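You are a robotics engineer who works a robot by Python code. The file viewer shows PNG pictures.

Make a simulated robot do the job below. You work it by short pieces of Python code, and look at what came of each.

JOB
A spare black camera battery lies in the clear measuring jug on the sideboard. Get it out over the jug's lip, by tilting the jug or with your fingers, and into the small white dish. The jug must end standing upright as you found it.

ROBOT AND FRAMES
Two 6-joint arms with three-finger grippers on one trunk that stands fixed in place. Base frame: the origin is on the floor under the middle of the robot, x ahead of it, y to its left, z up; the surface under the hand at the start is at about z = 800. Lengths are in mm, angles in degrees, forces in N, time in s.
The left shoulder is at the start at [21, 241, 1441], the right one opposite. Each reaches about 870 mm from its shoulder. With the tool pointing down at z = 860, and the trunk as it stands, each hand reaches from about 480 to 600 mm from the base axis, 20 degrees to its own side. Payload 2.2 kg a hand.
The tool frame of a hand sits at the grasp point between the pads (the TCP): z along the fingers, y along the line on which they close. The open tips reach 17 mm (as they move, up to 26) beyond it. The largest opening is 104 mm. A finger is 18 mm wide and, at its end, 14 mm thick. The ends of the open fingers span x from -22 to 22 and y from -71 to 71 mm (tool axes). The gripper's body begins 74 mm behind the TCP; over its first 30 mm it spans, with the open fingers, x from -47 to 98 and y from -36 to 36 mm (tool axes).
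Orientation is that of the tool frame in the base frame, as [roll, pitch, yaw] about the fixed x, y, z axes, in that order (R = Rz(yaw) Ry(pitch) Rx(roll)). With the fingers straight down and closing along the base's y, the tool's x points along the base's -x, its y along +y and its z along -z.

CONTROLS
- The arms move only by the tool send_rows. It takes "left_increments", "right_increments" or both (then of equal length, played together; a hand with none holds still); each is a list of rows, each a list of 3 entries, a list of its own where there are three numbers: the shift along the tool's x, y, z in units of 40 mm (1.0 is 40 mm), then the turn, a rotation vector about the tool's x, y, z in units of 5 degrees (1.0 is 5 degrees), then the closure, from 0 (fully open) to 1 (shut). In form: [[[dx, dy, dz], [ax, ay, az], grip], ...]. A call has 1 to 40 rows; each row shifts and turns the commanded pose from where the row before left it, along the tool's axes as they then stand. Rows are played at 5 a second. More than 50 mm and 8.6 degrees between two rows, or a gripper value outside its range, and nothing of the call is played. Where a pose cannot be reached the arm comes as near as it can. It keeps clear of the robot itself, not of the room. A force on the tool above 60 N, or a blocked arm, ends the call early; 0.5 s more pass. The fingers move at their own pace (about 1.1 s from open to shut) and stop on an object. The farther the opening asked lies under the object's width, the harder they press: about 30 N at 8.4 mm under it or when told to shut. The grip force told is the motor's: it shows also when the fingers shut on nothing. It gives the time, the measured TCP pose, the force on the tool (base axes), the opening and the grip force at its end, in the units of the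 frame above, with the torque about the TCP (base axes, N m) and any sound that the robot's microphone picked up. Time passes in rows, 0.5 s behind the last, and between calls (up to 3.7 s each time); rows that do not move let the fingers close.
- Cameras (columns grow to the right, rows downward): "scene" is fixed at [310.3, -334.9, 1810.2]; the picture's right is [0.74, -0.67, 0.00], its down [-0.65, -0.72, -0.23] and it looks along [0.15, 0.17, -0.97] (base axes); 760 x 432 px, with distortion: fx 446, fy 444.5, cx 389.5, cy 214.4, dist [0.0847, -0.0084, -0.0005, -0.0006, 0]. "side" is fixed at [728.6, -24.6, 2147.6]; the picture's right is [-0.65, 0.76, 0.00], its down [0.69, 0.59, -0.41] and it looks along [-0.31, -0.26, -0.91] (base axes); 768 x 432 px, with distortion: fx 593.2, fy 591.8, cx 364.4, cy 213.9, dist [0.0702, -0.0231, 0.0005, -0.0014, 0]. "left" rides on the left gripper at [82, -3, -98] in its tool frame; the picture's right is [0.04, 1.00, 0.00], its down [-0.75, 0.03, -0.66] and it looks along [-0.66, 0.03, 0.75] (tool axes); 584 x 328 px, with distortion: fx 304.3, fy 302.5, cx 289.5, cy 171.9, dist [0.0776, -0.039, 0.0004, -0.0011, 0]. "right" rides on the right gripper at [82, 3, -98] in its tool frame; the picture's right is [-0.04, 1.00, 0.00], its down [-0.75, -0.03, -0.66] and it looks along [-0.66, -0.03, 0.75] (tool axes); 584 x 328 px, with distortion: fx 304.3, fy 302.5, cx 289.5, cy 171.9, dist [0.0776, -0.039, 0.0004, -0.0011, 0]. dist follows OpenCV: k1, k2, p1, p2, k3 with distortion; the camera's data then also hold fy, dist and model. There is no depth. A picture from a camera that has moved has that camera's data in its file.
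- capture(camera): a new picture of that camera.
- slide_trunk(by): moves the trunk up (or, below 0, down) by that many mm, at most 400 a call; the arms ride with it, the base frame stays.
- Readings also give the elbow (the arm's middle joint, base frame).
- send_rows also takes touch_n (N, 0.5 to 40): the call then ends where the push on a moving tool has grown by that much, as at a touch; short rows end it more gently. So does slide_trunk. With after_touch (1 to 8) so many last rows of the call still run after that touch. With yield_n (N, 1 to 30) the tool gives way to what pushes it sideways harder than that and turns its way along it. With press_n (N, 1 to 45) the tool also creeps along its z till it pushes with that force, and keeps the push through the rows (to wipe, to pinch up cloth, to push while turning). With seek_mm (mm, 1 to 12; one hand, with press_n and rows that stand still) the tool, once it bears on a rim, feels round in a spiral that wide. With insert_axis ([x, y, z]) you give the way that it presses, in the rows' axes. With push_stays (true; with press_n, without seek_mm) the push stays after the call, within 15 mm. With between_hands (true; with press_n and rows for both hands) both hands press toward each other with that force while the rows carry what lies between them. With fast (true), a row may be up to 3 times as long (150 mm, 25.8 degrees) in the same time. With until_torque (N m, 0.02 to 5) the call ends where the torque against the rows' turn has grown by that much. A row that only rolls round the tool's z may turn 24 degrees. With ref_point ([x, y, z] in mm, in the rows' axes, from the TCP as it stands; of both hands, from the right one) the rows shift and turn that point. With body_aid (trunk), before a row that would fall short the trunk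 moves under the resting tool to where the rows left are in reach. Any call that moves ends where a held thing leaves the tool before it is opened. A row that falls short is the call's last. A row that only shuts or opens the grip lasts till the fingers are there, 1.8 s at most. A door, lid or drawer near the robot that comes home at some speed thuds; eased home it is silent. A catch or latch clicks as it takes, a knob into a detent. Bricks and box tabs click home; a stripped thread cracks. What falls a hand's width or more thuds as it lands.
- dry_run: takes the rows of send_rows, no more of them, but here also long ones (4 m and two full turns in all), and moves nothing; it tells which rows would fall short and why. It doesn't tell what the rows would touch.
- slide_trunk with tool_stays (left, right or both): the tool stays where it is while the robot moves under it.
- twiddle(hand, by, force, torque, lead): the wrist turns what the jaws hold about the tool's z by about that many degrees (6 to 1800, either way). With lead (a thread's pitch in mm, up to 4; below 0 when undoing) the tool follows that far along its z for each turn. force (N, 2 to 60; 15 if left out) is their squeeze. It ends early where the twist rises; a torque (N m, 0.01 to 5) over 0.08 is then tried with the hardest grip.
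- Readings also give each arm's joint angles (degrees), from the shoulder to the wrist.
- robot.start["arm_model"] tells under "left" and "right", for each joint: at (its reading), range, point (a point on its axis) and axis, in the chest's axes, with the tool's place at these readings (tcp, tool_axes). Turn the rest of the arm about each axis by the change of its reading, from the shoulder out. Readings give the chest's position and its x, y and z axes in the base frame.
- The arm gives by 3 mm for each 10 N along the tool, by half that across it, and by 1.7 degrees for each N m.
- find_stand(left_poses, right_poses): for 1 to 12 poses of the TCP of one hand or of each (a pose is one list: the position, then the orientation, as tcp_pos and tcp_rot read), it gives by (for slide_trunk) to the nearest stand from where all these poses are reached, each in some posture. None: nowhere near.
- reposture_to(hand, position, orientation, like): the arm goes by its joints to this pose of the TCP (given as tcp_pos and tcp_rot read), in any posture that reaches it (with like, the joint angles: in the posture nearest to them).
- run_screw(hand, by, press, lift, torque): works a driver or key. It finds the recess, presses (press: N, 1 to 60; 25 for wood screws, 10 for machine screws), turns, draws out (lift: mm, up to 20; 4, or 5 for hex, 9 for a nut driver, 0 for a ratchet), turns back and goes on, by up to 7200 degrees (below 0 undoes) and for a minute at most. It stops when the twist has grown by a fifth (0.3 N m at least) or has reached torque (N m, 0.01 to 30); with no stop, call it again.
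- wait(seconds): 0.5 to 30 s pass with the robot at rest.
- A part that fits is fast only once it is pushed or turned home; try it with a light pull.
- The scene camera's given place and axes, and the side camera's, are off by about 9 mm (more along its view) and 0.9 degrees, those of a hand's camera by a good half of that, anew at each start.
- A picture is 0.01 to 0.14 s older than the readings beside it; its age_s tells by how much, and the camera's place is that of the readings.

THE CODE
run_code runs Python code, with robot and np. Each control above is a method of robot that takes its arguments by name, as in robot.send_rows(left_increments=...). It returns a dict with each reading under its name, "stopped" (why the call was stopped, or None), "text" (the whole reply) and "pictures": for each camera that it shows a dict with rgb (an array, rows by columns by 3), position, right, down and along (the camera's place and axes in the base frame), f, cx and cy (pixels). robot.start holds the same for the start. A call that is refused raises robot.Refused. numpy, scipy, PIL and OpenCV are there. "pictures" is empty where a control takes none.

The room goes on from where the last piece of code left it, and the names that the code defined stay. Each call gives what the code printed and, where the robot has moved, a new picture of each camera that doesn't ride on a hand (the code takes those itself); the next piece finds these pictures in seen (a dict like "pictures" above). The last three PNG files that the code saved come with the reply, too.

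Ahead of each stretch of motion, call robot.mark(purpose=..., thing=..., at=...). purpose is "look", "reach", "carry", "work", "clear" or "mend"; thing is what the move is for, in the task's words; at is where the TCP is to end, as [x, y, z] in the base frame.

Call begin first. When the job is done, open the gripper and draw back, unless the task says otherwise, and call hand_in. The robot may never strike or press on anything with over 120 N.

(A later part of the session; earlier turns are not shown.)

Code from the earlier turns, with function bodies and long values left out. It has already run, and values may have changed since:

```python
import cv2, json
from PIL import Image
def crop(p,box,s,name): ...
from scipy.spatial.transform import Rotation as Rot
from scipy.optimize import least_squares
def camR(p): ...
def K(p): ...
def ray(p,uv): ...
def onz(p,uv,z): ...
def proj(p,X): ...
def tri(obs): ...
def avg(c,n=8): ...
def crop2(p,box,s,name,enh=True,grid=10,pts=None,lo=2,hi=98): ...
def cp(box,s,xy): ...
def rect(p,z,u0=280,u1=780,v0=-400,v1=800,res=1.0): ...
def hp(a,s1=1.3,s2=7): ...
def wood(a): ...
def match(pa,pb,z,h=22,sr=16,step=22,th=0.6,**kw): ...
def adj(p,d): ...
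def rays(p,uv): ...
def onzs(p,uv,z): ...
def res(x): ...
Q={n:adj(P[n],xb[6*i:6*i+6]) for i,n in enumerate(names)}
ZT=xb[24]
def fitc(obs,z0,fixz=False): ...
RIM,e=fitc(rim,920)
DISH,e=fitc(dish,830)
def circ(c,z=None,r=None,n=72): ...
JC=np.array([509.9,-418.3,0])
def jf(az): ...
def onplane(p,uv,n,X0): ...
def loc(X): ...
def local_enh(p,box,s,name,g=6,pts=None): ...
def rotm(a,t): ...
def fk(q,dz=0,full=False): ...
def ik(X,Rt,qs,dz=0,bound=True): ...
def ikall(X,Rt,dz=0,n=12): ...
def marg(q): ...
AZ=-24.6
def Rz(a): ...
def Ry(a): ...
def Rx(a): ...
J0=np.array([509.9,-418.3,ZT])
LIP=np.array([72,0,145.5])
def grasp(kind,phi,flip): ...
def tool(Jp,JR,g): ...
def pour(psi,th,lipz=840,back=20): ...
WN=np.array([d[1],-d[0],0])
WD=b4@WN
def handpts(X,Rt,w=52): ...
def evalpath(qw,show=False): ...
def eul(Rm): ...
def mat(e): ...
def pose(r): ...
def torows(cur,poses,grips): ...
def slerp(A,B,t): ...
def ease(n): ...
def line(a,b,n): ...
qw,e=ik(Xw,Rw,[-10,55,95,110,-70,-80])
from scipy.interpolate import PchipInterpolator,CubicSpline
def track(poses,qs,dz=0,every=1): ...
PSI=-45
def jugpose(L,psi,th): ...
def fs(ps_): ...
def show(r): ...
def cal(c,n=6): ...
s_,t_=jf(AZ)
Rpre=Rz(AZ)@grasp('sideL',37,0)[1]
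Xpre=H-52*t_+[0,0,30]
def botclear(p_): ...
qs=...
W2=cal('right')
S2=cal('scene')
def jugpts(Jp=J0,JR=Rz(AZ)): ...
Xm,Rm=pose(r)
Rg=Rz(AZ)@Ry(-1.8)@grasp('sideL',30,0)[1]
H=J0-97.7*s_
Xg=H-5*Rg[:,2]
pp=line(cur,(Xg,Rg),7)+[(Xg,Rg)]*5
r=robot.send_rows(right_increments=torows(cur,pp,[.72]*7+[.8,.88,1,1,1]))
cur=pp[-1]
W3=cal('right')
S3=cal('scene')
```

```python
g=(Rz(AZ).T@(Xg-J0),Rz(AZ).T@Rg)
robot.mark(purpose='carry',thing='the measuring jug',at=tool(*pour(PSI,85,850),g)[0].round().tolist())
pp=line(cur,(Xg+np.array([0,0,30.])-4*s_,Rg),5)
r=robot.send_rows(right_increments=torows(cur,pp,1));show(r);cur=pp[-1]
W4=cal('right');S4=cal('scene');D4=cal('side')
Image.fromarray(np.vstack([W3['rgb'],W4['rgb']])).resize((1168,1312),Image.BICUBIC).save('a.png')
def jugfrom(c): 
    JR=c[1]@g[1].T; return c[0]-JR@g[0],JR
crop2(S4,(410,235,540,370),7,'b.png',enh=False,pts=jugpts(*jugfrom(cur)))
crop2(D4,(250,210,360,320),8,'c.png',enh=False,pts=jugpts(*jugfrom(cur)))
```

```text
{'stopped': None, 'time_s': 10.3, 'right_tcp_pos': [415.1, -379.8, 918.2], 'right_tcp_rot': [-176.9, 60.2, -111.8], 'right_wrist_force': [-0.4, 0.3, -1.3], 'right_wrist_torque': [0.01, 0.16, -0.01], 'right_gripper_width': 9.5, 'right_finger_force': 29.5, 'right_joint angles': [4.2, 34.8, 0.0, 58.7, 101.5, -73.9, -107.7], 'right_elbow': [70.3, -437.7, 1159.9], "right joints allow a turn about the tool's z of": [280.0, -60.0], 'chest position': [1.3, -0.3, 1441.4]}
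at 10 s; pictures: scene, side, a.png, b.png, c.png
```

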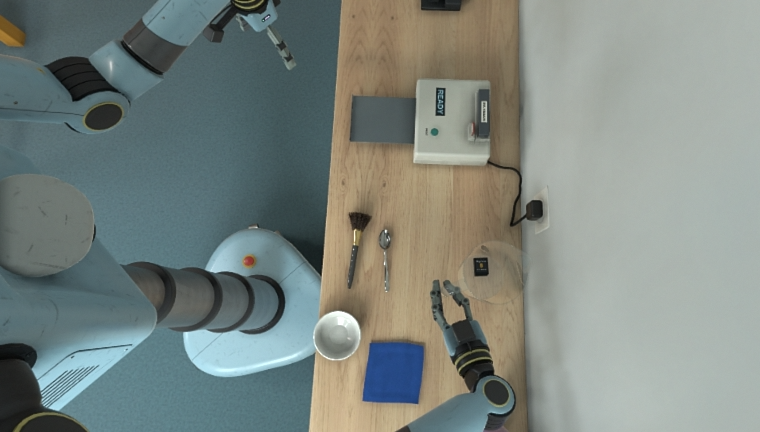

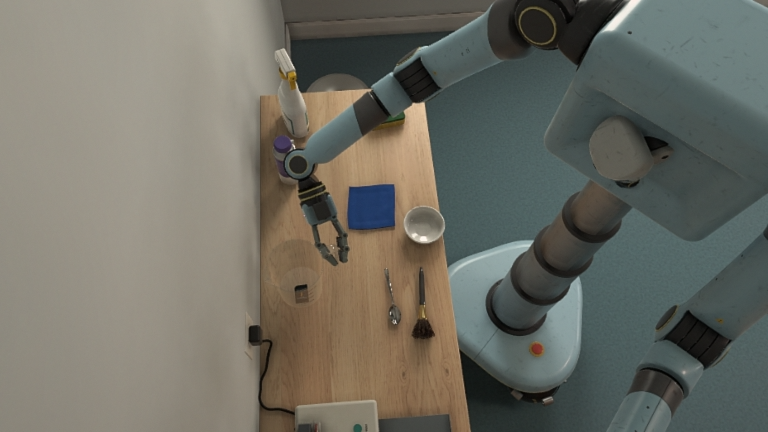

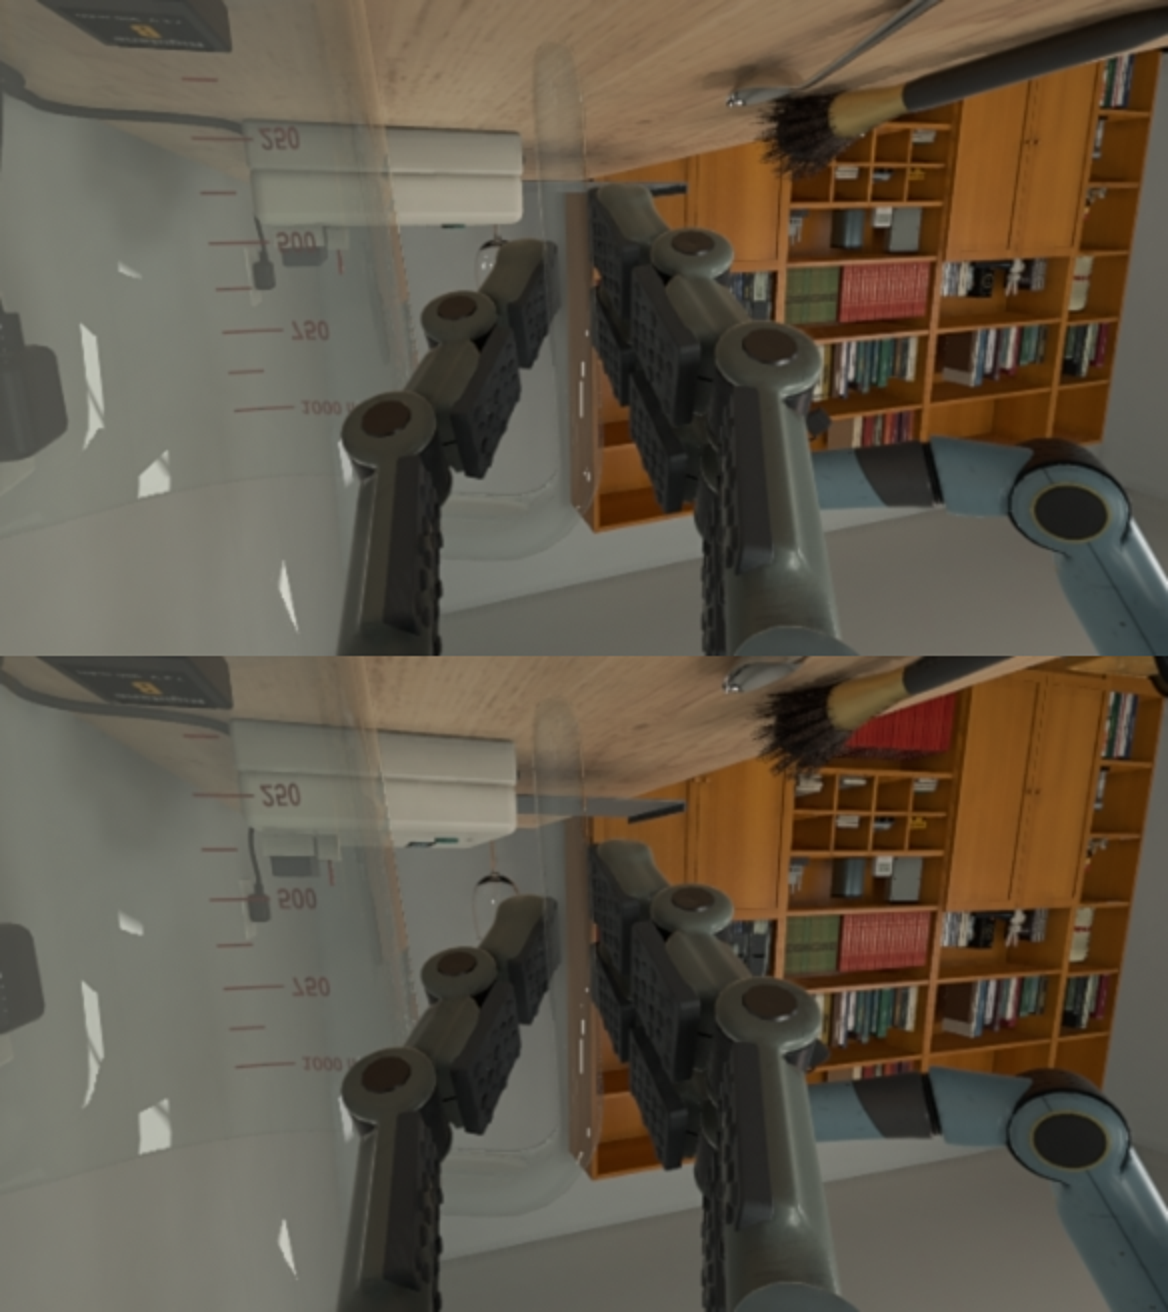

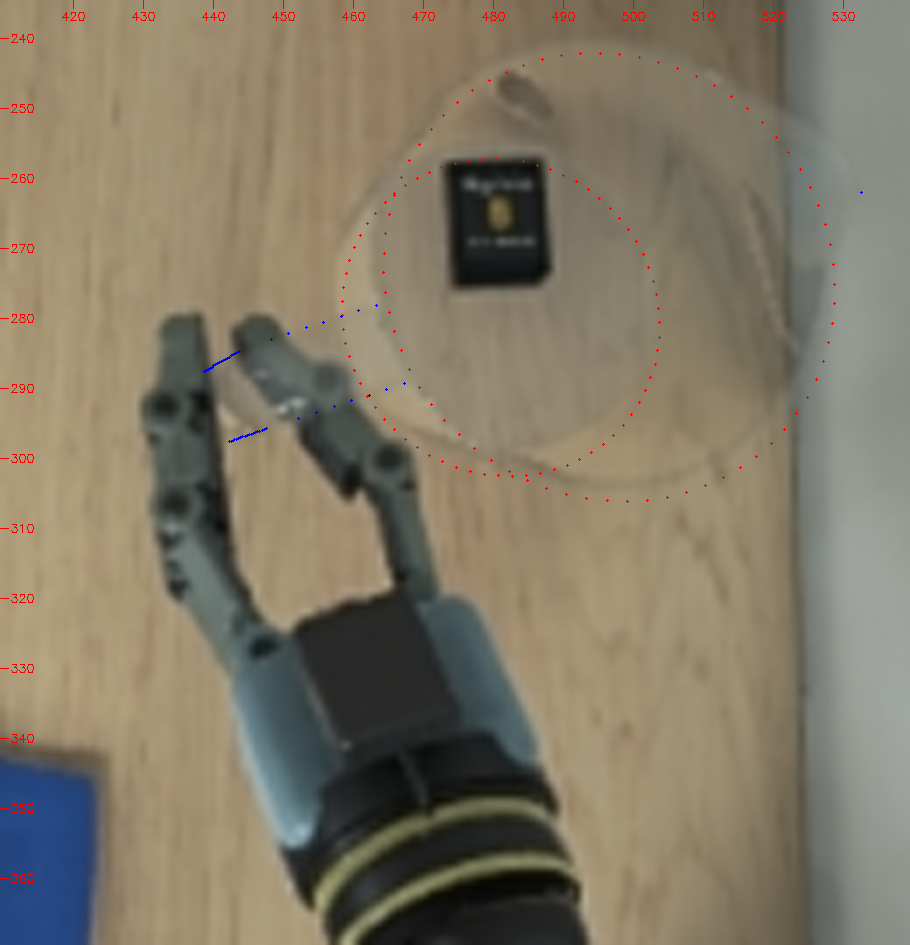

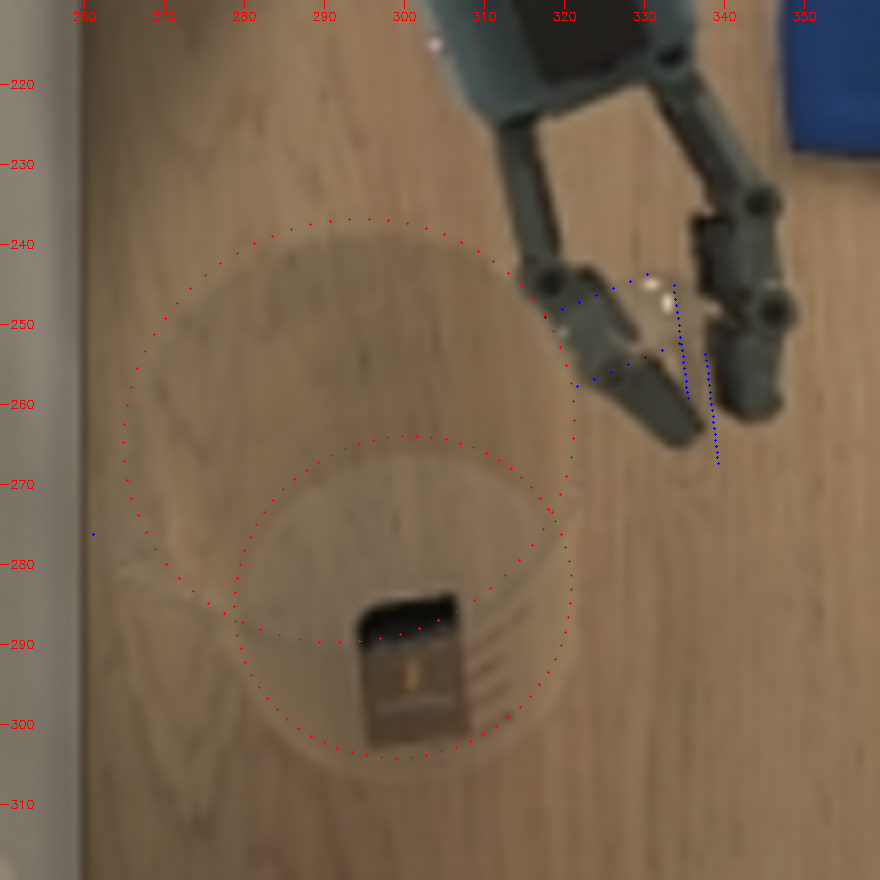

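```python
bs=(410,235)
ptsb=[cp(bs,7,p) for p in [(333,300),(483,147),(480,457),(400,428),(360,215)]]
ptsr=[cp(bs,7,p) for p in [(370,270),(585,52),(600,480),(700,462),(480,85),(420,400)]]
print(fitc({'scene':ptsb},ZT+1,True),fitc({'scene':ptsr},RIM[3],True))
print(loc(onz(S3,cp(bs,7,(490,222)),810)),loc(onz(S2,cp(bs,7,(502,242)),810)))
J1=J0+5.2*t_-0.4*s_;JR1=Rz(AZ+3)
g=(JR1.T@(Xg-J1),JR1.T@Rg)
LIP=np.array([71,0,145.5])
tt=np.linspace(0,2*np.pi,36,endpoint=False)
JS=np.array([((49.2+10.4*k)*np.cos(a),(49.2+10.4*k)*np.sin(a),145.5*k) for k in np.linspace(0,1,13) for a in tt]+[(71-(71-56)*k,0,145.5-50*k) for k in np.linspace(0,1,11)])
DR=circ(DISH,z=830,r=49)
def clr(c):
    Jp,JR=jugfrom(c);X=Jp+JS@JR.T
    return dict(tilt=round(np.degrees(np.arccos(JR[2,2]))),lip=(Jp+JR@LIP).round().tolist(),zmin=round(X[:,2].min()),dish=round(np.linalg.norm(X[:,None]-DR[None],axis=2).min()),col=round(np.hypot(X[:,0],X[:,1]).min()),wall=round(WD-(X@WN).max()),hand=round(handpts(*c,8)[:,2].min()))
PSI=-43
P80=tool(*pour(PSI,80,852,24),g)
def carry(a,b,n):
    out=[]
    for t in ease(n):
        x=a[0]+(b[0]-a[0])*t; x[2]=a[0][2]+(b[0][2]-a[0][2])*(1-(1-t)**1.8)+12*np.sin(np.pi*t)
        out.append((x,slerp(a[1],b[1],t)))
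    return out
pc=carry(cur,P80,22)
for c in pc[::2]+pc[-1:]: print(clr(c))
def pourpose(th): return tool(*pour(PSI,th,float(PchipInterpolator([80,88,96,110,135],[852,842,835,831,831])(th)),24),g)
pz=[pourpose(th) for th in range(85,136,5)]
for c in pz: print(clr(c))
print(robot.dry_run(right_increments=torows(cur,pc+pz,1))['text'])
```

```text
(array([ 512.79948962, -413.74627226,   49.84379142,  794.73253904]), array([ 0.3,  0.3, -0.5,  0.5, -0.7])) (array([ 510.18877345, -414.21587677,   59.12211122,  939.43741191]), array([ 0.5,  1.2, -1.3,  0.5, -1.7,  0.8]))
[6.6, 28.8, 810.0] [7.9, 21.6, 810.0]
{'tilt': 0, 'lip': [573.0, -437.0, 969.0], 'zmin': 824, 'dish': 231, 'col': 593, 'wall': 38, 'hand': 870}
{'tilt': 4, 'lip': [561.0, -434.0, 967.0], 'zmin': 824, 'dish': 211, 'col': 582, 'wall': 49, 'hand': 877}
{'tilt': 11, 'lip': [538.0, -427.0, 963.0], 'zmin': 824, 'dish': 174, 'col': 545, 'wall': 70, 'hand': 888}
{'tilt': 19, 'lip': [505.0, -417.0, 955.0], 'zmin': 825, 'dish': 125, 'col': 496, 'wall': 101, 'hand': 901}
{'tilt': 29, 'lip': [461.0, -401.0, 943.0], 'zmin': 827, 'dish': 76, 'col': 437, 'wall': 143, 'hand': 916}
{'tilt': 40, 'lip': [409.0, -381.0, 926.0], 'zmin': 829, 'dish': 41, 'col': 376, 'wall': 194, 'hand': 931}
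{'tilt': 51, 'lip': [352.0, -357.0, 907.0], 'zmin': 833, 'dish': 3, 'col': 315, 'wall': 251, 'hand': 944}
{'tilt': 61, 'lip': [296.0, -332.0, 888.0], 'zmin': 837, 'dish': 7, 'col': 261, 'wall': 309, 'hand': 955}
{'tilt': 70, 'lip': [245.0, -307.0, 872.0], 'zmin': 841, 'dish': 26, 'col': 216, 'wall': 362, 'hand': 962}
{'tilt': 76, 'lip': [205.0, -288.0, 860.0], 'zmin': 845, 'dish': 32, 'col': 184, 'wall': 403, 'hand': 967}
{'tilt': 80, 'lip': [183.0, -277.0, 853.0], 'zmin': 848, 'dish': 26, 'col': 166, 'wall': 427, 'hand': 970}
{'tilt': 80, 'lip': [180.0, -275.0, 852.0], 'zmin': 848, 'dish': 25, 'col': 163, 'wall': 430, 'hand': 970}
{'tilt': 85, 'lip': [180.0, -275.0, 845.0], 'zmin': 845, 'dish': 20, 'col': 170, 'wall': 430, 'hand': 973}
{'tilt': 90, 'lip': [180.0, -275.0, 840.0], 'zmin': 840, 'dish': 17, 'col': 176, 'wall': 428, 'hand': 977}
{'tilt': 95, 'lip': [180.0, -275.0, 836.0], 'zmin': 836, 'dish': 14, 'col': 182, 'wall': 418, 'hand': 970}
{'tilt': 100, 'lip': [180.0, -275.0, 833.0], 'zmin': 833, 'dish': 14, 'col': 187, 'wall': 407, 'hand': 963}
{'tilt': 105, 'lip': [180.0, -275.0, 832.0], 'zmin': 832, 'dish': 15, 'col': 193, 'wall': 396, 'hand': 954}
{'tilt': 110, 'lip': [180.0, -275.0, 831.0], 'zmin': 831, 'dish': 16, 'col': 200, 'wall': 386, 'hand': 946}
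{'tilt': 115, 'lip': [180.0, -275.0, 831.0], 'zmin': 831, 'dish': 18, 'col': 207, 'wall': 375, 'hand': 938}
{'tilt': 120, 'lip': [180.0, -275.0, 831.0], 'zmin': 831, 'dish': 19, 'col': 214, 'wall': 365, 'hand': 928}
{'tilt': 125, 'lip': [180.0, -275.0, 831.0], 'zmin': 831, 'dish': 20, 'col': 223, 'wall': 355, 'hand': 918}
{'tilt': 130, 'lip': [180.0, -275.0, 831.0], 'zmin': 831, 'dish': 22, 'col': 232, 'wall': 346, 'hand': 908}
{'tilt': 135, 'lip': [180.0, -275.0, 831.0], 'zmin': 831, 'dish': 22, 'col': 242, 'wall': 338, 'hand': 896}
every row is in reach
at 10 s; pictures: scene, side
```

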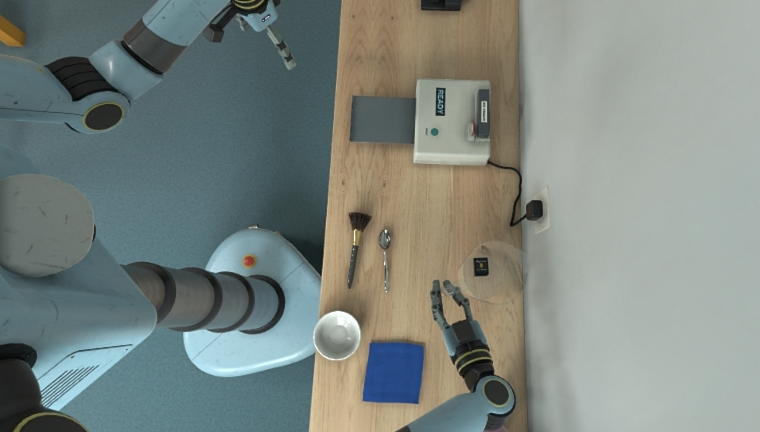

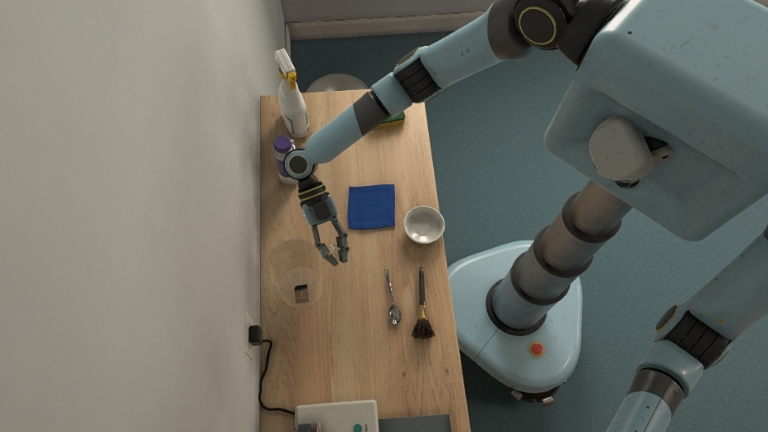

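```python
def carry(a,b,n,bump=48):
    out=[]
    for t in ease(n):
        x=a[0]+(b[0]-a[0])*t; x[2]=a[0][2]+(b[0][2]-a[0][2])*(1-(1-t)**1.8)+bump*np.sin(np.pi*t)
        out.append((x,slerp(a[1],b[1],t)))
    return out
pc=carry(cur,P80,24)
cs=[clr(c) for c in pc];print([c['dish'] for c in cs],[c['zmin'] for c in cs])
dr=robot.dry_run(right_increments=torows(cur,pc+pz,1))['text'];print(dr)
assert min(c['dish'] for c in cs)>=24 and 'every row' in dr
r=robot.send_rows(right_increments=torows(cur,pc,1));show(r);cur=pc[-1];print(cur[0],eul(cur[1]))
W5=cal('right');S5=cal('scene');D5=cal('side')
Image.fromarray(np.vstack([W4['rgb'],W5['rgb']])).resize((1168,1312),Image.BICUBIC).save('a.png')
crop2(S5,(220,270,380,400),7,'b.png',enh=False,pts=jugpts(*jugfrom(pose(r))))
crop2(D5,(390,150,540,270),7,'c.png',enh=False,pts=jugpts(*jugfrom(pose(r))))
```

```text
[232, 225, 215, 201, 184, 165, 145, 126, 109, 96, 84, 68, 48, 36, 36, 33, 32, 38, 40, 39, 36, 30, 26, 25] [824, 826, 829, 832, 836, 841, 846, 851, 856, 860, 863, 865, 866, 866, 864, 862, 860, 857, 855, 853, 851, 849, 849, 848]
every row is in reach
{'stopped': None, 'time_s': 15.3, 'right_tcp_pos': [117.7, -226.5, 1009.1], 'right_tcp_rot': [98.4, 9.0, 167.3], 'right_wrist_force': [0.2, 0.5, -2.2], 'right_wrist_torque': [-0.02, -0.01, -0.03], 'right_gripper_width': 8.9, 'right_finger_force': 29.2, 'right_joint angles': [-51.5, 41.4, 0.0, 106.4, 132.7, -63.2, -48.2], 'right_elbow': [-163.0, -468.9, 1258.3], "right joints allow a turn about the tool's z of": [220.0, -120.0], 'chest position': [1.0, -0.2, 1441.4]}
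[ 118.29599231 -223.73914055 1009.19676786] [ 98.54422233   8.70178608 167.43559291]
at 15 s; pictures: scene, side, a.png, b.png, c.png
```

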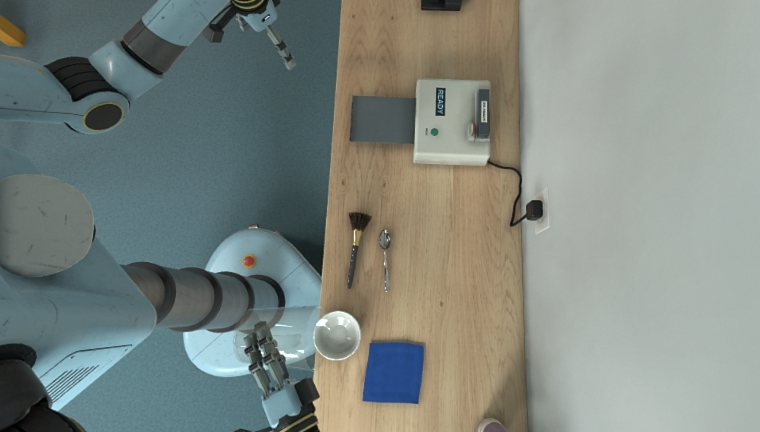

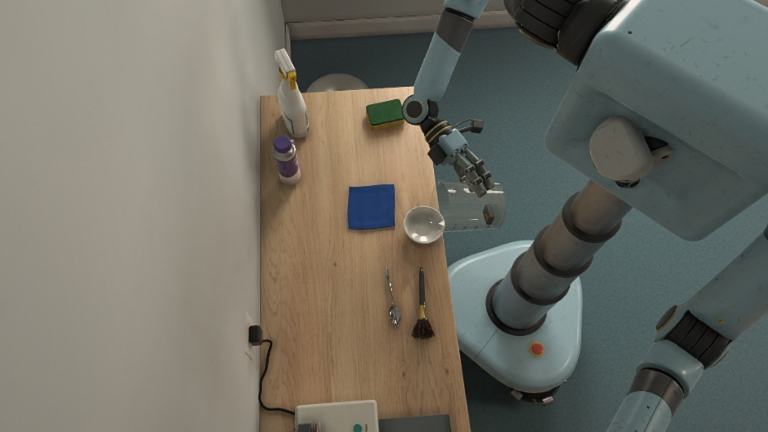

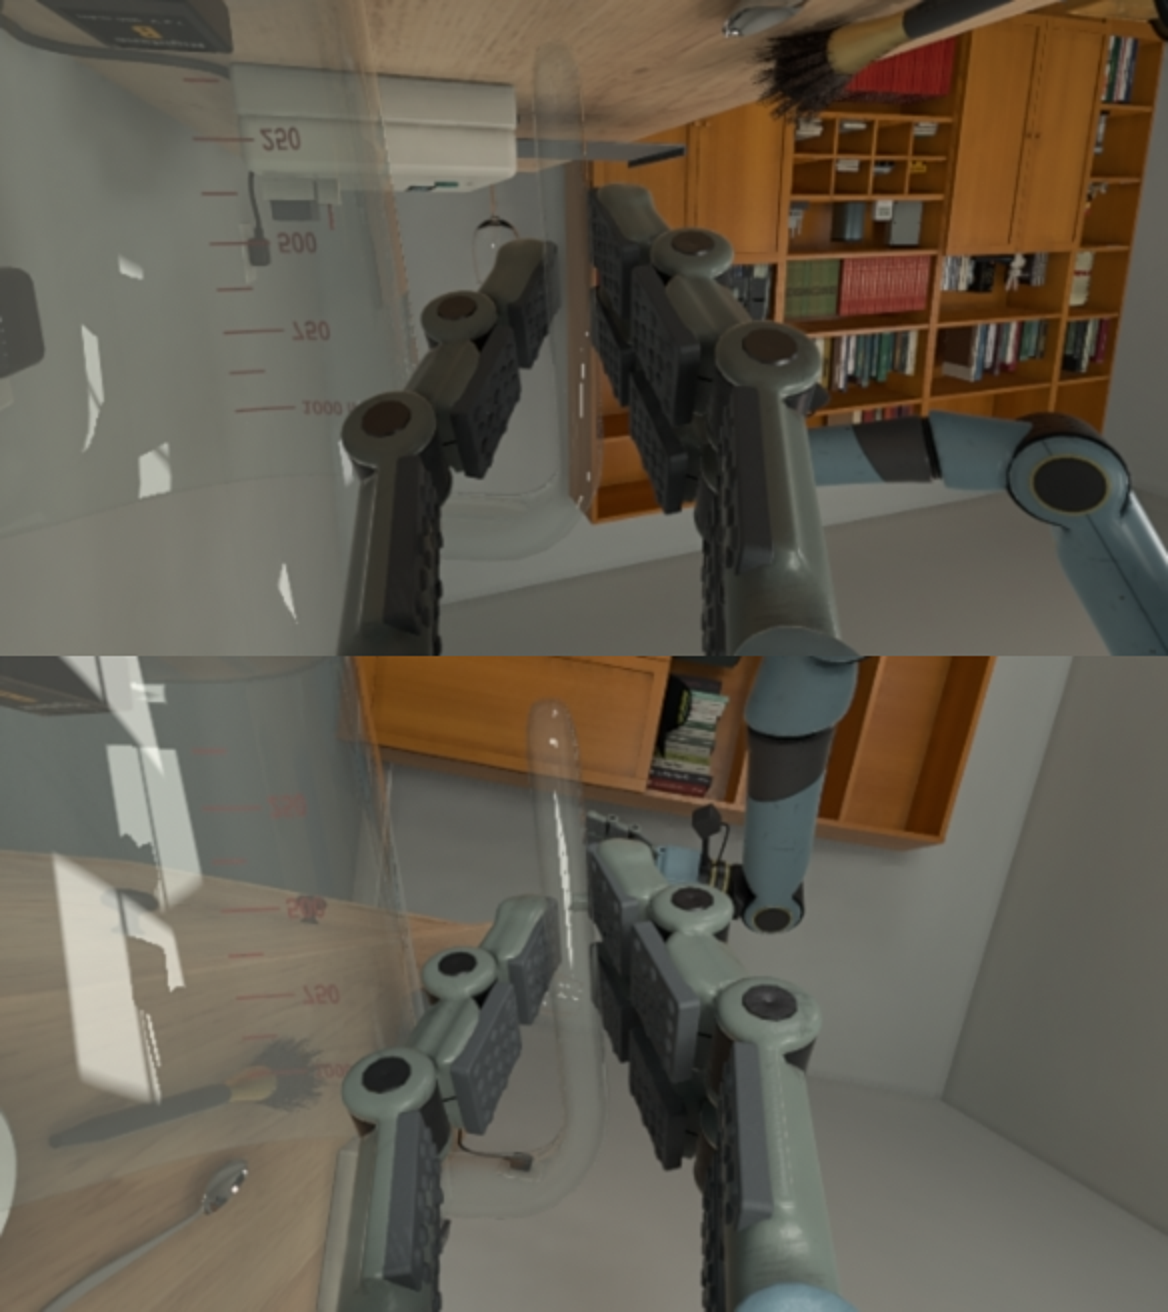

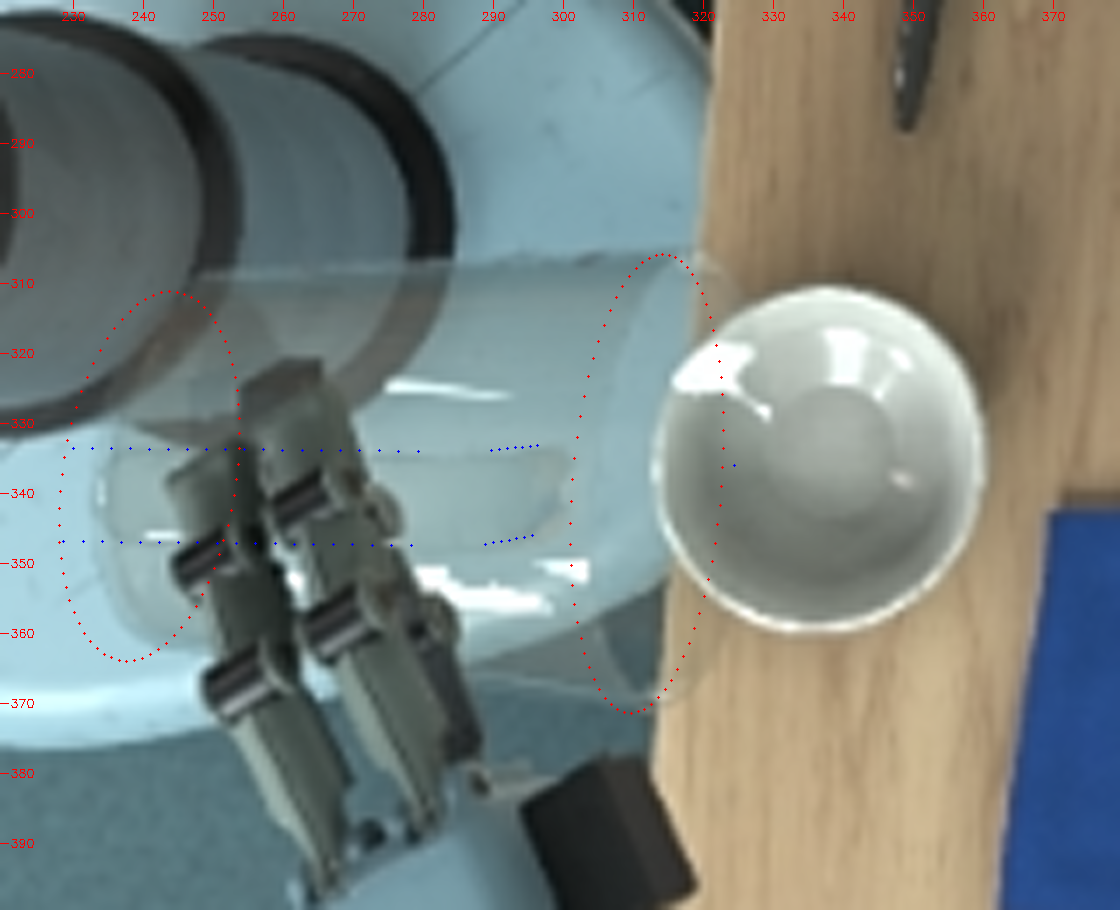

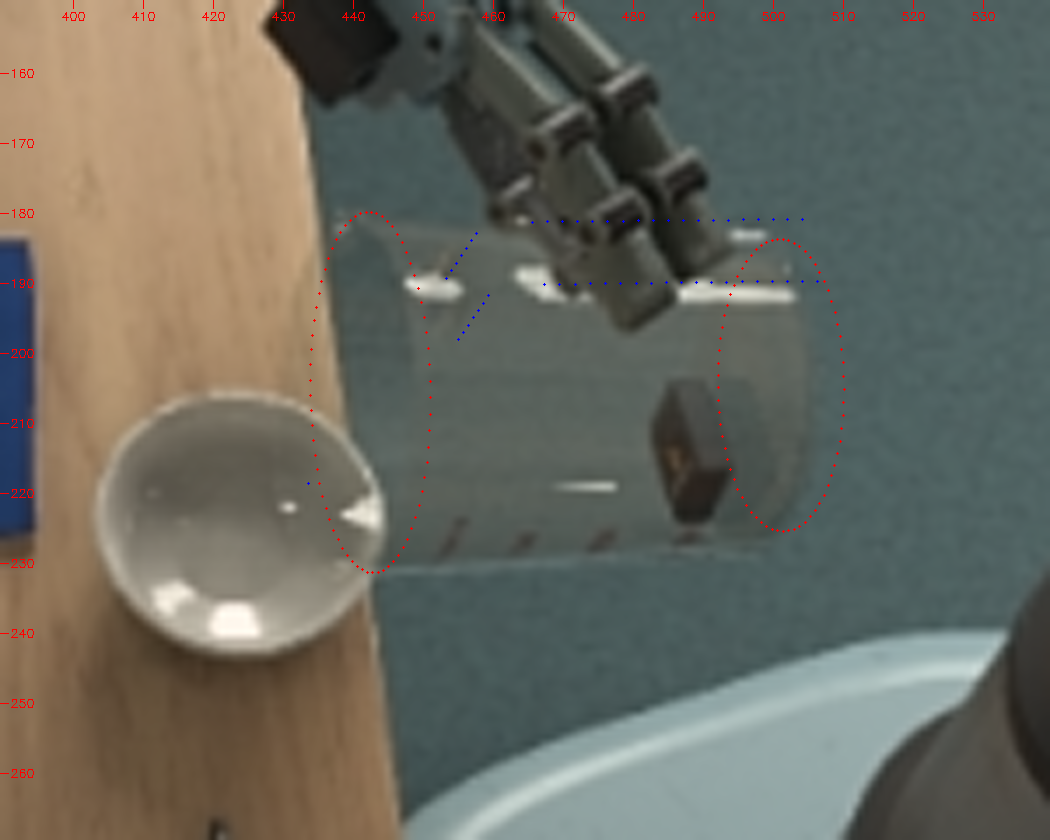

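```python
def redmap(p,box,s,name):
    a=p['f32'];q=dict(p);d=np.log(a[...,0]+1)-np.log(a[...,1]+1)-0.8*(np.log(a[...,1]+1)-np.log(a[...,2]+1));d=d-cv2.GaussianBlur(d,(0,0),5)
    q['f32']=np.repeat(d[...,None],3,2);crop2(q,box,s,name,lo=10,hi=99.7)
Xm5,Rm5=pose(r)
def totool(p,X,Rm):
    q=dict(p);q['position']=Rm.T@(p['position']-X)+[0,4,0]
    for k in('right','down','along'): q[k]=Rm.T@p[k]
    return q
Ct=totool(W5,Xm5,Rm5)
Jp_t,JR_t=jugfrom((np.zeros(3),np.eye(3)))
def oncone(uv):
    o,d=ray(Ct,uv);o=JR_t.T@(o-Jp_t);d=JR_t.T@d;ts=np.arange(400,50,-.1);X=o+ts[:,None]*d
    i=np.argmax(np.hypot(X[:,0],X[:,1])<49.2+10.4*X[:,2]/145.5);return X[i]
a4=[(253,139),(281,139),(269,243),(297,243),(283,331),(311,331),(294,408),(236,410),(224,332),(210,244)]
a5=[(260,807),(287,806),(278,909),(306,909),(294,995),(322,994),(305,1072),(250,1076),(236,998),(220,911)]
a4=[cp((0,0),2,p) for p in a4];a5=[cp((0,0),2,(p[0],p[1]-656)) for p in a5]
MK=np.array([oncone(u) for u in a4]);print(MK.round())
hl=onplane(Ct,cp((0,0),2,(557,45)),JR_t[:,1],Jp_t);MK=np.vstack([MK,JR_t.T@(hl-Jp_t)]);a5.append(cp((0,0),2,(551,702-656)))
def fitj(uvs,MK=MK):
    piv=np.array([0,0,15.])
    def f(x):
        Rr=Rot.from_rotvec(np.radians(x[:3])).as_matrix();X=(Jp_t+MK@JR_t.T-piv)@Rr.T+piv+x[3:]
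        return np.r_[(proj(Ct,X)-uvs).ravel(),x[3:]/0.7]
    s=least_squares(f,np.zeros(6));Rr=Rot.from_rotvec(np.radians(s.x[:3])).as_matrix()
    print('rot in jug axes',(JR_t.T@s.x[:3]).round(2),s.x[3:].round(1),np.abs(s.fun).max().round(1))
    JRn=Rr@JR_t;Jpn=Rr@(Jp_t-piv)+piv+s.x[3:]
    return (-JRn.T@Jpn,JRn.T)
g_lift=g;g=fitj(np.array(a5))
print(clr((Xm5,Rm5)))
crop2(S5,(220,290,370,385),8,'b.png',enh=False,pts=jugpts(*jugfrom((Xm5,Rm5))))
crop2(D5,(395,165,520,250),9,'c.png',enh=False,pts=jugpts(*jugfrom((Xm5,Rm5))))
W5b=dict(W5);W5b['position']=W5['position']+4*Rm5[:,1]
crop2(W5b,(0,150,200,328),5,'a.png',enh=False,pts=[(circ(DISH,n=200),(255,0,0)),(np.array([onz(Q['scene'],(348,288),ZT+4),onz(Q['scene'],(384,229),ZT+6)]),(0,255,0))])
```

```text
[[ -2.  52.  44.]
 [-11.  51.  44.]
 [ -3.  54.  74.]
 [-12.  53.  74.]
 [ -3.  56. 101.]
 [-12.  55. 101.]
 [ -3.  58. 127.]
 [ 15.  56. 127.]
 [ 14.  55. 101.]
 [ 14.  53.  74.]]
rot in jug axes [ 0.47 -1.63  1.28] [-0.   0.4 -0. ] 0.7
{'tilt': 78, 'lip': [186.0, -279.0, 855.0], 'zmin': 847, 'dish': 28, 'col': 167, 'wall': 424, 'hand': 969}
at 15 s; pictures: b.png, c.png, a.png
```

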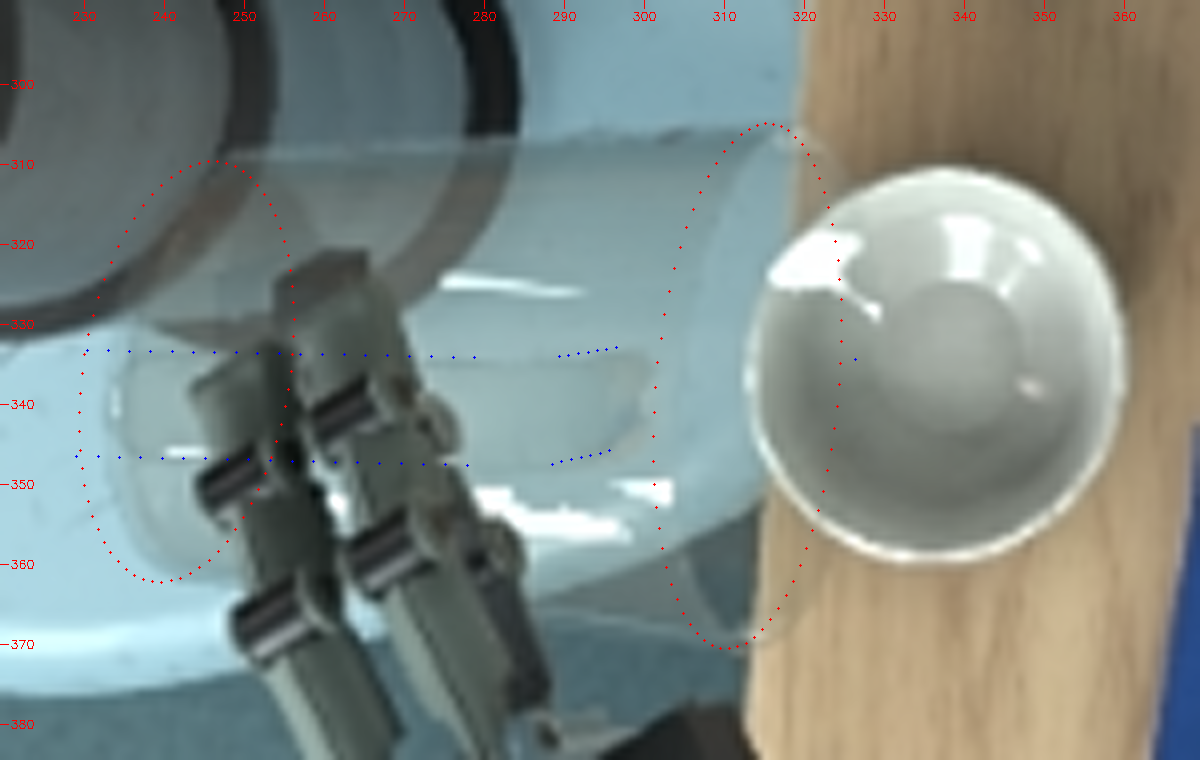

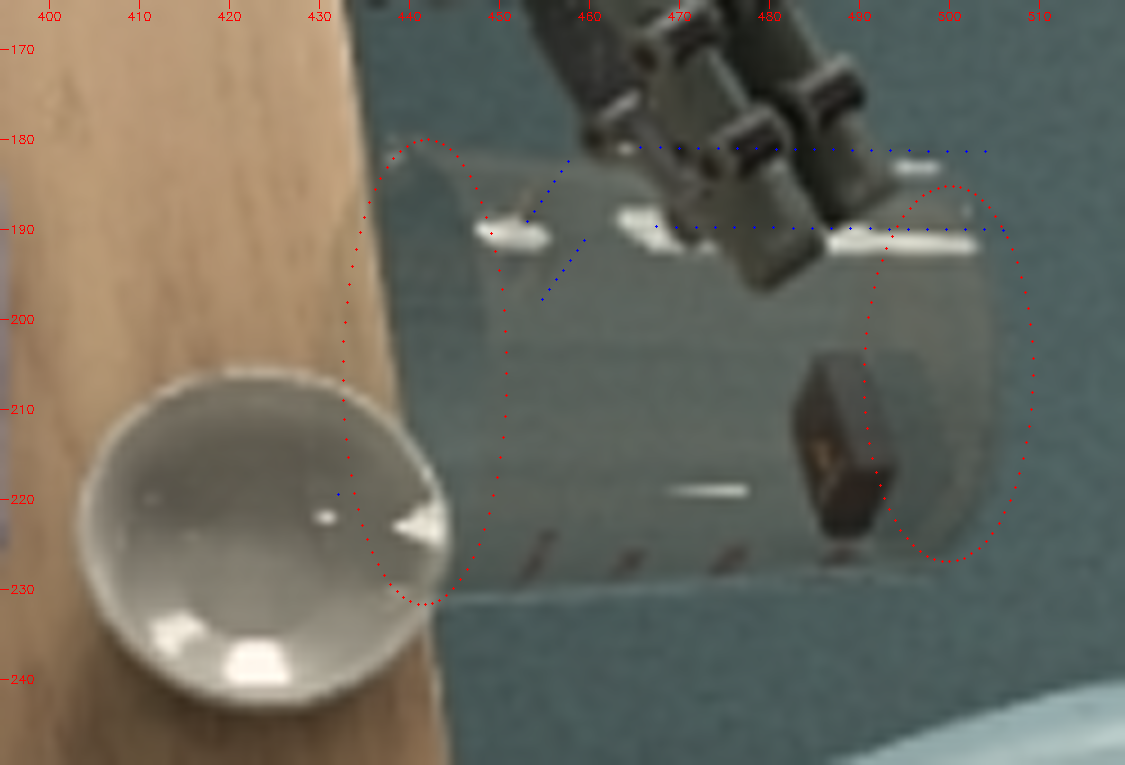

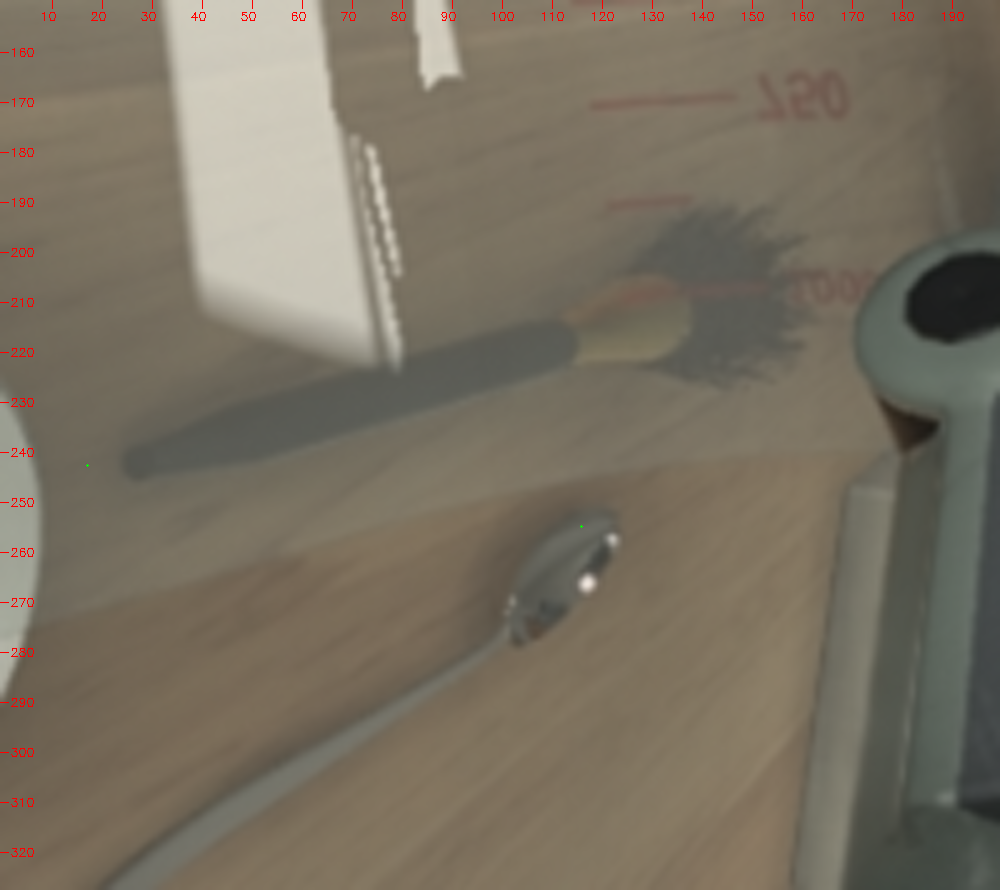

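```python
edge=[(0,227.5),(5,238),(7.8,254),(6,272),(0,289)]
for nm,C in (('orig',W5),('+4',W5b)):
    for z in (828,832,836,840,844):
        X=onzs(C,edge,z);print(nm,z,(np.hypot(*(X[:,:2]-DISH[:2]).T)-DISH[2]).round(1))
    print(' brush',tri([(C,(24.5,242)),(S5,(349,287.8)),(Q['side'],cp((230,70),3,(574,592)))]),tri([(S5,(349,287.8)),(Q['side'],cp((230,70),3,(574,592)))]))
print('glint',tri([(S5,cp((220,290),8,(877,312))),(D5,cp((395,165),9,(325,516)))]))
for a,b in [((300,495),(622,215)),((212,555),(685,182)),((335,620),(562,135)),((240,692),(625,92))]:
    X,e=tri([(S5,cp((220,270),7,a)),(D5,cp((390,150),7,b))]);print(X,e,(Rm5.T@(X-Xm5)).round(1))
print(Rm5.round(2))
crop2(S5,(295,300,365,372),14,'b.png',enh=True,lo=3,hi=90,pts=[(np.array([[DISH[0],DISH[1],855]]),(255,0,0))])
crop2(D5,(400,175,460,247),14,'c.png',enh=True,lo=3,hi=90,pts=[(np.array([[DISH[0],DISH[1],855]]),(255,0,0))])
```

```text
orig 828 [4.8 5.4 6.2 6.6 6.2]
orig 832 [2.1 2.1 2.1 2.  1.2]
orig 836 [-0.3 -0.9 -1.8 -2.6 -3.8]
orig 840 [-2.3 -3.7 -5.4 -7.  -8.7]
orig 844 [ -4.   -6.2  -8.8 -11.3 -13.5]
 brush (array([ 279.7, -231.6,  798.9]), [[-0.7, 1.6], [-0.6, -0.1], [-0.0, 0.2]]) (array([ 280.1, -232.2,  800.3]), [[-0.3, -0.0], [-0.3, 0.0]])
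+4 828 [ 8.1  9.2 10.4 11.2 10.9]
+4 832 [5.2 5.7 6.3 6.5 5.9]
+4 836 [2.6 2.5 2.3 1.9 0.9]
+4 840 [ 0.3 -0.5 -1.6 -2.6 -4. ]
+4 844 [-1.7 -3.3 -5.2 -7.  -8.9]
 brush (array([ 280.2, -231.2,  801.8]), [[-1.4, 2.3], [-0.6, -0.4], [0.1, 0.1]]) (array([ 280.1, -232.2,  800.3]), [[-0.3, -0.0], [-0.3, 0.0]])
glint (array([ 199. , -274.4,  869.7]), [[-0.0, -0.0], [-0.0, 0.0]])
[ 125.4 -225.  1037.2] [[-0.2, 0.0], [-0.2, 0.0]] [-11.5  26.8  -0.8]
[  98.8 -219.6 1027.2] [[-0.8, 0.0], [-0.6, 0.1]] [16.9 21.1 -0.5]
[ 115.9 -253.9 1041. ] [[0.6, -0.0], [0.4, -0.1]] [ -9.2  26.5 -31.3]
[  87.9 -250.2 1034.3] [[0.1, -0.0], [0.1, -0.0]] [ 19.6  24.  -33.5]
[[-0.96 -0.12  0.24]
 [ 0.22  0.18  0.96]
 [-0.16  0.98 -0.14]]
at 15 s; pictures: b.png, c.png
```

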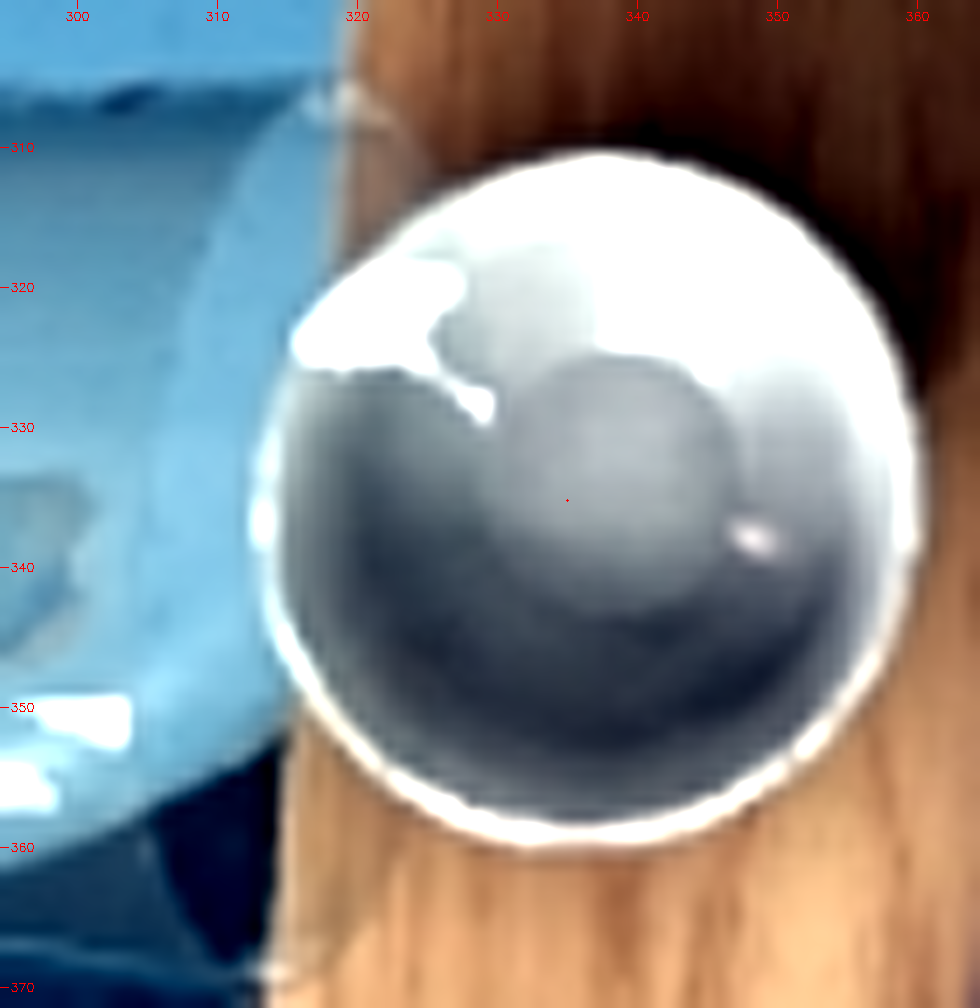

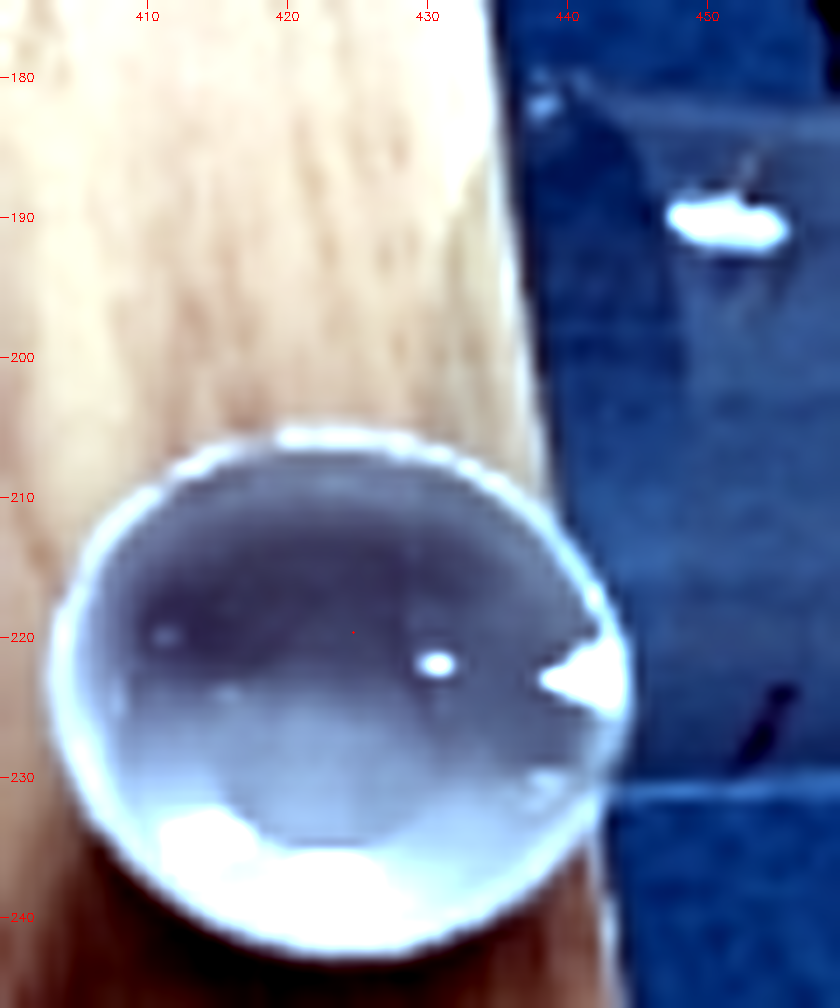

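```python
LIP=np.array([71,0,151.]);JS[:,2]+=5.5;DR=circ(DISH,z=836,r=49)
Jp,JR=jugfrom(cur);Lnow=Jp+JR@LIP;print(Lnow,Rot.from_matrix(JR).as_euler('ZYZ',degrees=True))
def pourpose(th): return tool(*pour(PSI,th,float(PchipInterpolator([76,88,96,110,135],[857,847,841,838,838])(th)),23),g)
th0=np.degrees(np.arccos(JR[2,2]))
ths=np.r_[th0+np.cumsum([1,2,2.5,2.5,2.5,2,1.5,1.2])];ths=np.r_[ths,np.linspace(ths[-1],112,23)[1:]]
p0=pourpose(th0);dX=cur[0]-p0[0];dR=Rot.from_matrix(cur[1]@p0[1].T).as_rotvec()
k=np.r_[1-ease(7),np.zeros(len(ths)-7)]
pz=[(pourpose(t)[0]+dX*kk,Rot.from_rotvec(dR*kk).as_matrix()@pourpose(t)[1]) for t,kk in zip(ths,k)]
cs=[clr(c) for c in pz];print([c['dish'] for c in cs]);assert min(c['dish'] for c in cs)>=11
robot.mark(purpose='work',thing='tilt the jug so that the battery slides into the white dish',at=pz[-1][0].round().tolist())
r=robot.send_rows(right_increments=torows(cur,pz,1));print(r['text']);cur=pz[-1];print(cur[0],eul(cur[1]))
W6=cal('right',2);S6=cal('scene',2);D6=cal('side',2)
crop2(W6,(0,0,584,328),2,'a.png',enh=False,grid=20)
crop2(S6,(250,290,400,385),7,'b.png',enh=False,pts=jugpts(*jugfrom(pose(r))))
crop2(D6,(380,150,520,255),8,'c.png',enh=False,pts=jugpts(*jugfrom(pose(r))))
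```

```text
[ 189.2484691  -279.51787614  855.92047283] [-43.49395041  78.3715812    1.37373268]
[23, 22, 21, 19, 18, 16, 15, 15, 15, 15, 15, 15, 15, 15, 15, 15, 15, 15, 15, 15, 16, 16, 16, 16, 16, 17, 17, 17, 18, 18]
time_s: 21.8
left_tcp_pos: [500.3, 242.1, 978.7]
left_tcp_rot: [-180.0, 0.0, -179.8]
left_wrist_force: [0.4, -0.2, 0.5]
left_wrist_torque: [0.0, 0.01, -0.02]
left_gripper_width: 104.2
left_finger_force: 0.1
left_joint angles: [23.9, 0.0, 0.0, 81.1, 0.0, -104.9, 0.1]
left_elbow: [186.3, 242.8, 1135.4]
right_tcp_pos: [185.6, -286.0, 1016.1]
right_tcp_rot: [81.8, -20.9, 169.9]
right_wrist_force: [-0.1, -1.0, -1.3]
right_wrist_torque: [-0.07, -0.03, 0.0]
right_gripper_width: 8.9
right_finger_force: 29.2
right_joint angles: [-32.6, 38.0, 0.0, 84.4, 141.9, -87.7, -16.8]
right_elbow: [-96.8, -452.5, 1196.3]
right joints allow a turn about the tool's z of: [190.0, -150.0]
trunk travel left (down, up): [-633.0, 109.0]
chest position: [1.0, -0.2, 1441.4]
chest axes: [[1.0, 0.0, -0.0027], [0.0, 1.0, 0.0001], [0.0027, -0.0001, 1.0]]
[ 185.17660033 -285.98870754 1015.53306405] [ 82.04266088 -20.78732873 169.86791547]
at 22 s; pictures: scene, side, a.png, b.png, c.png
```

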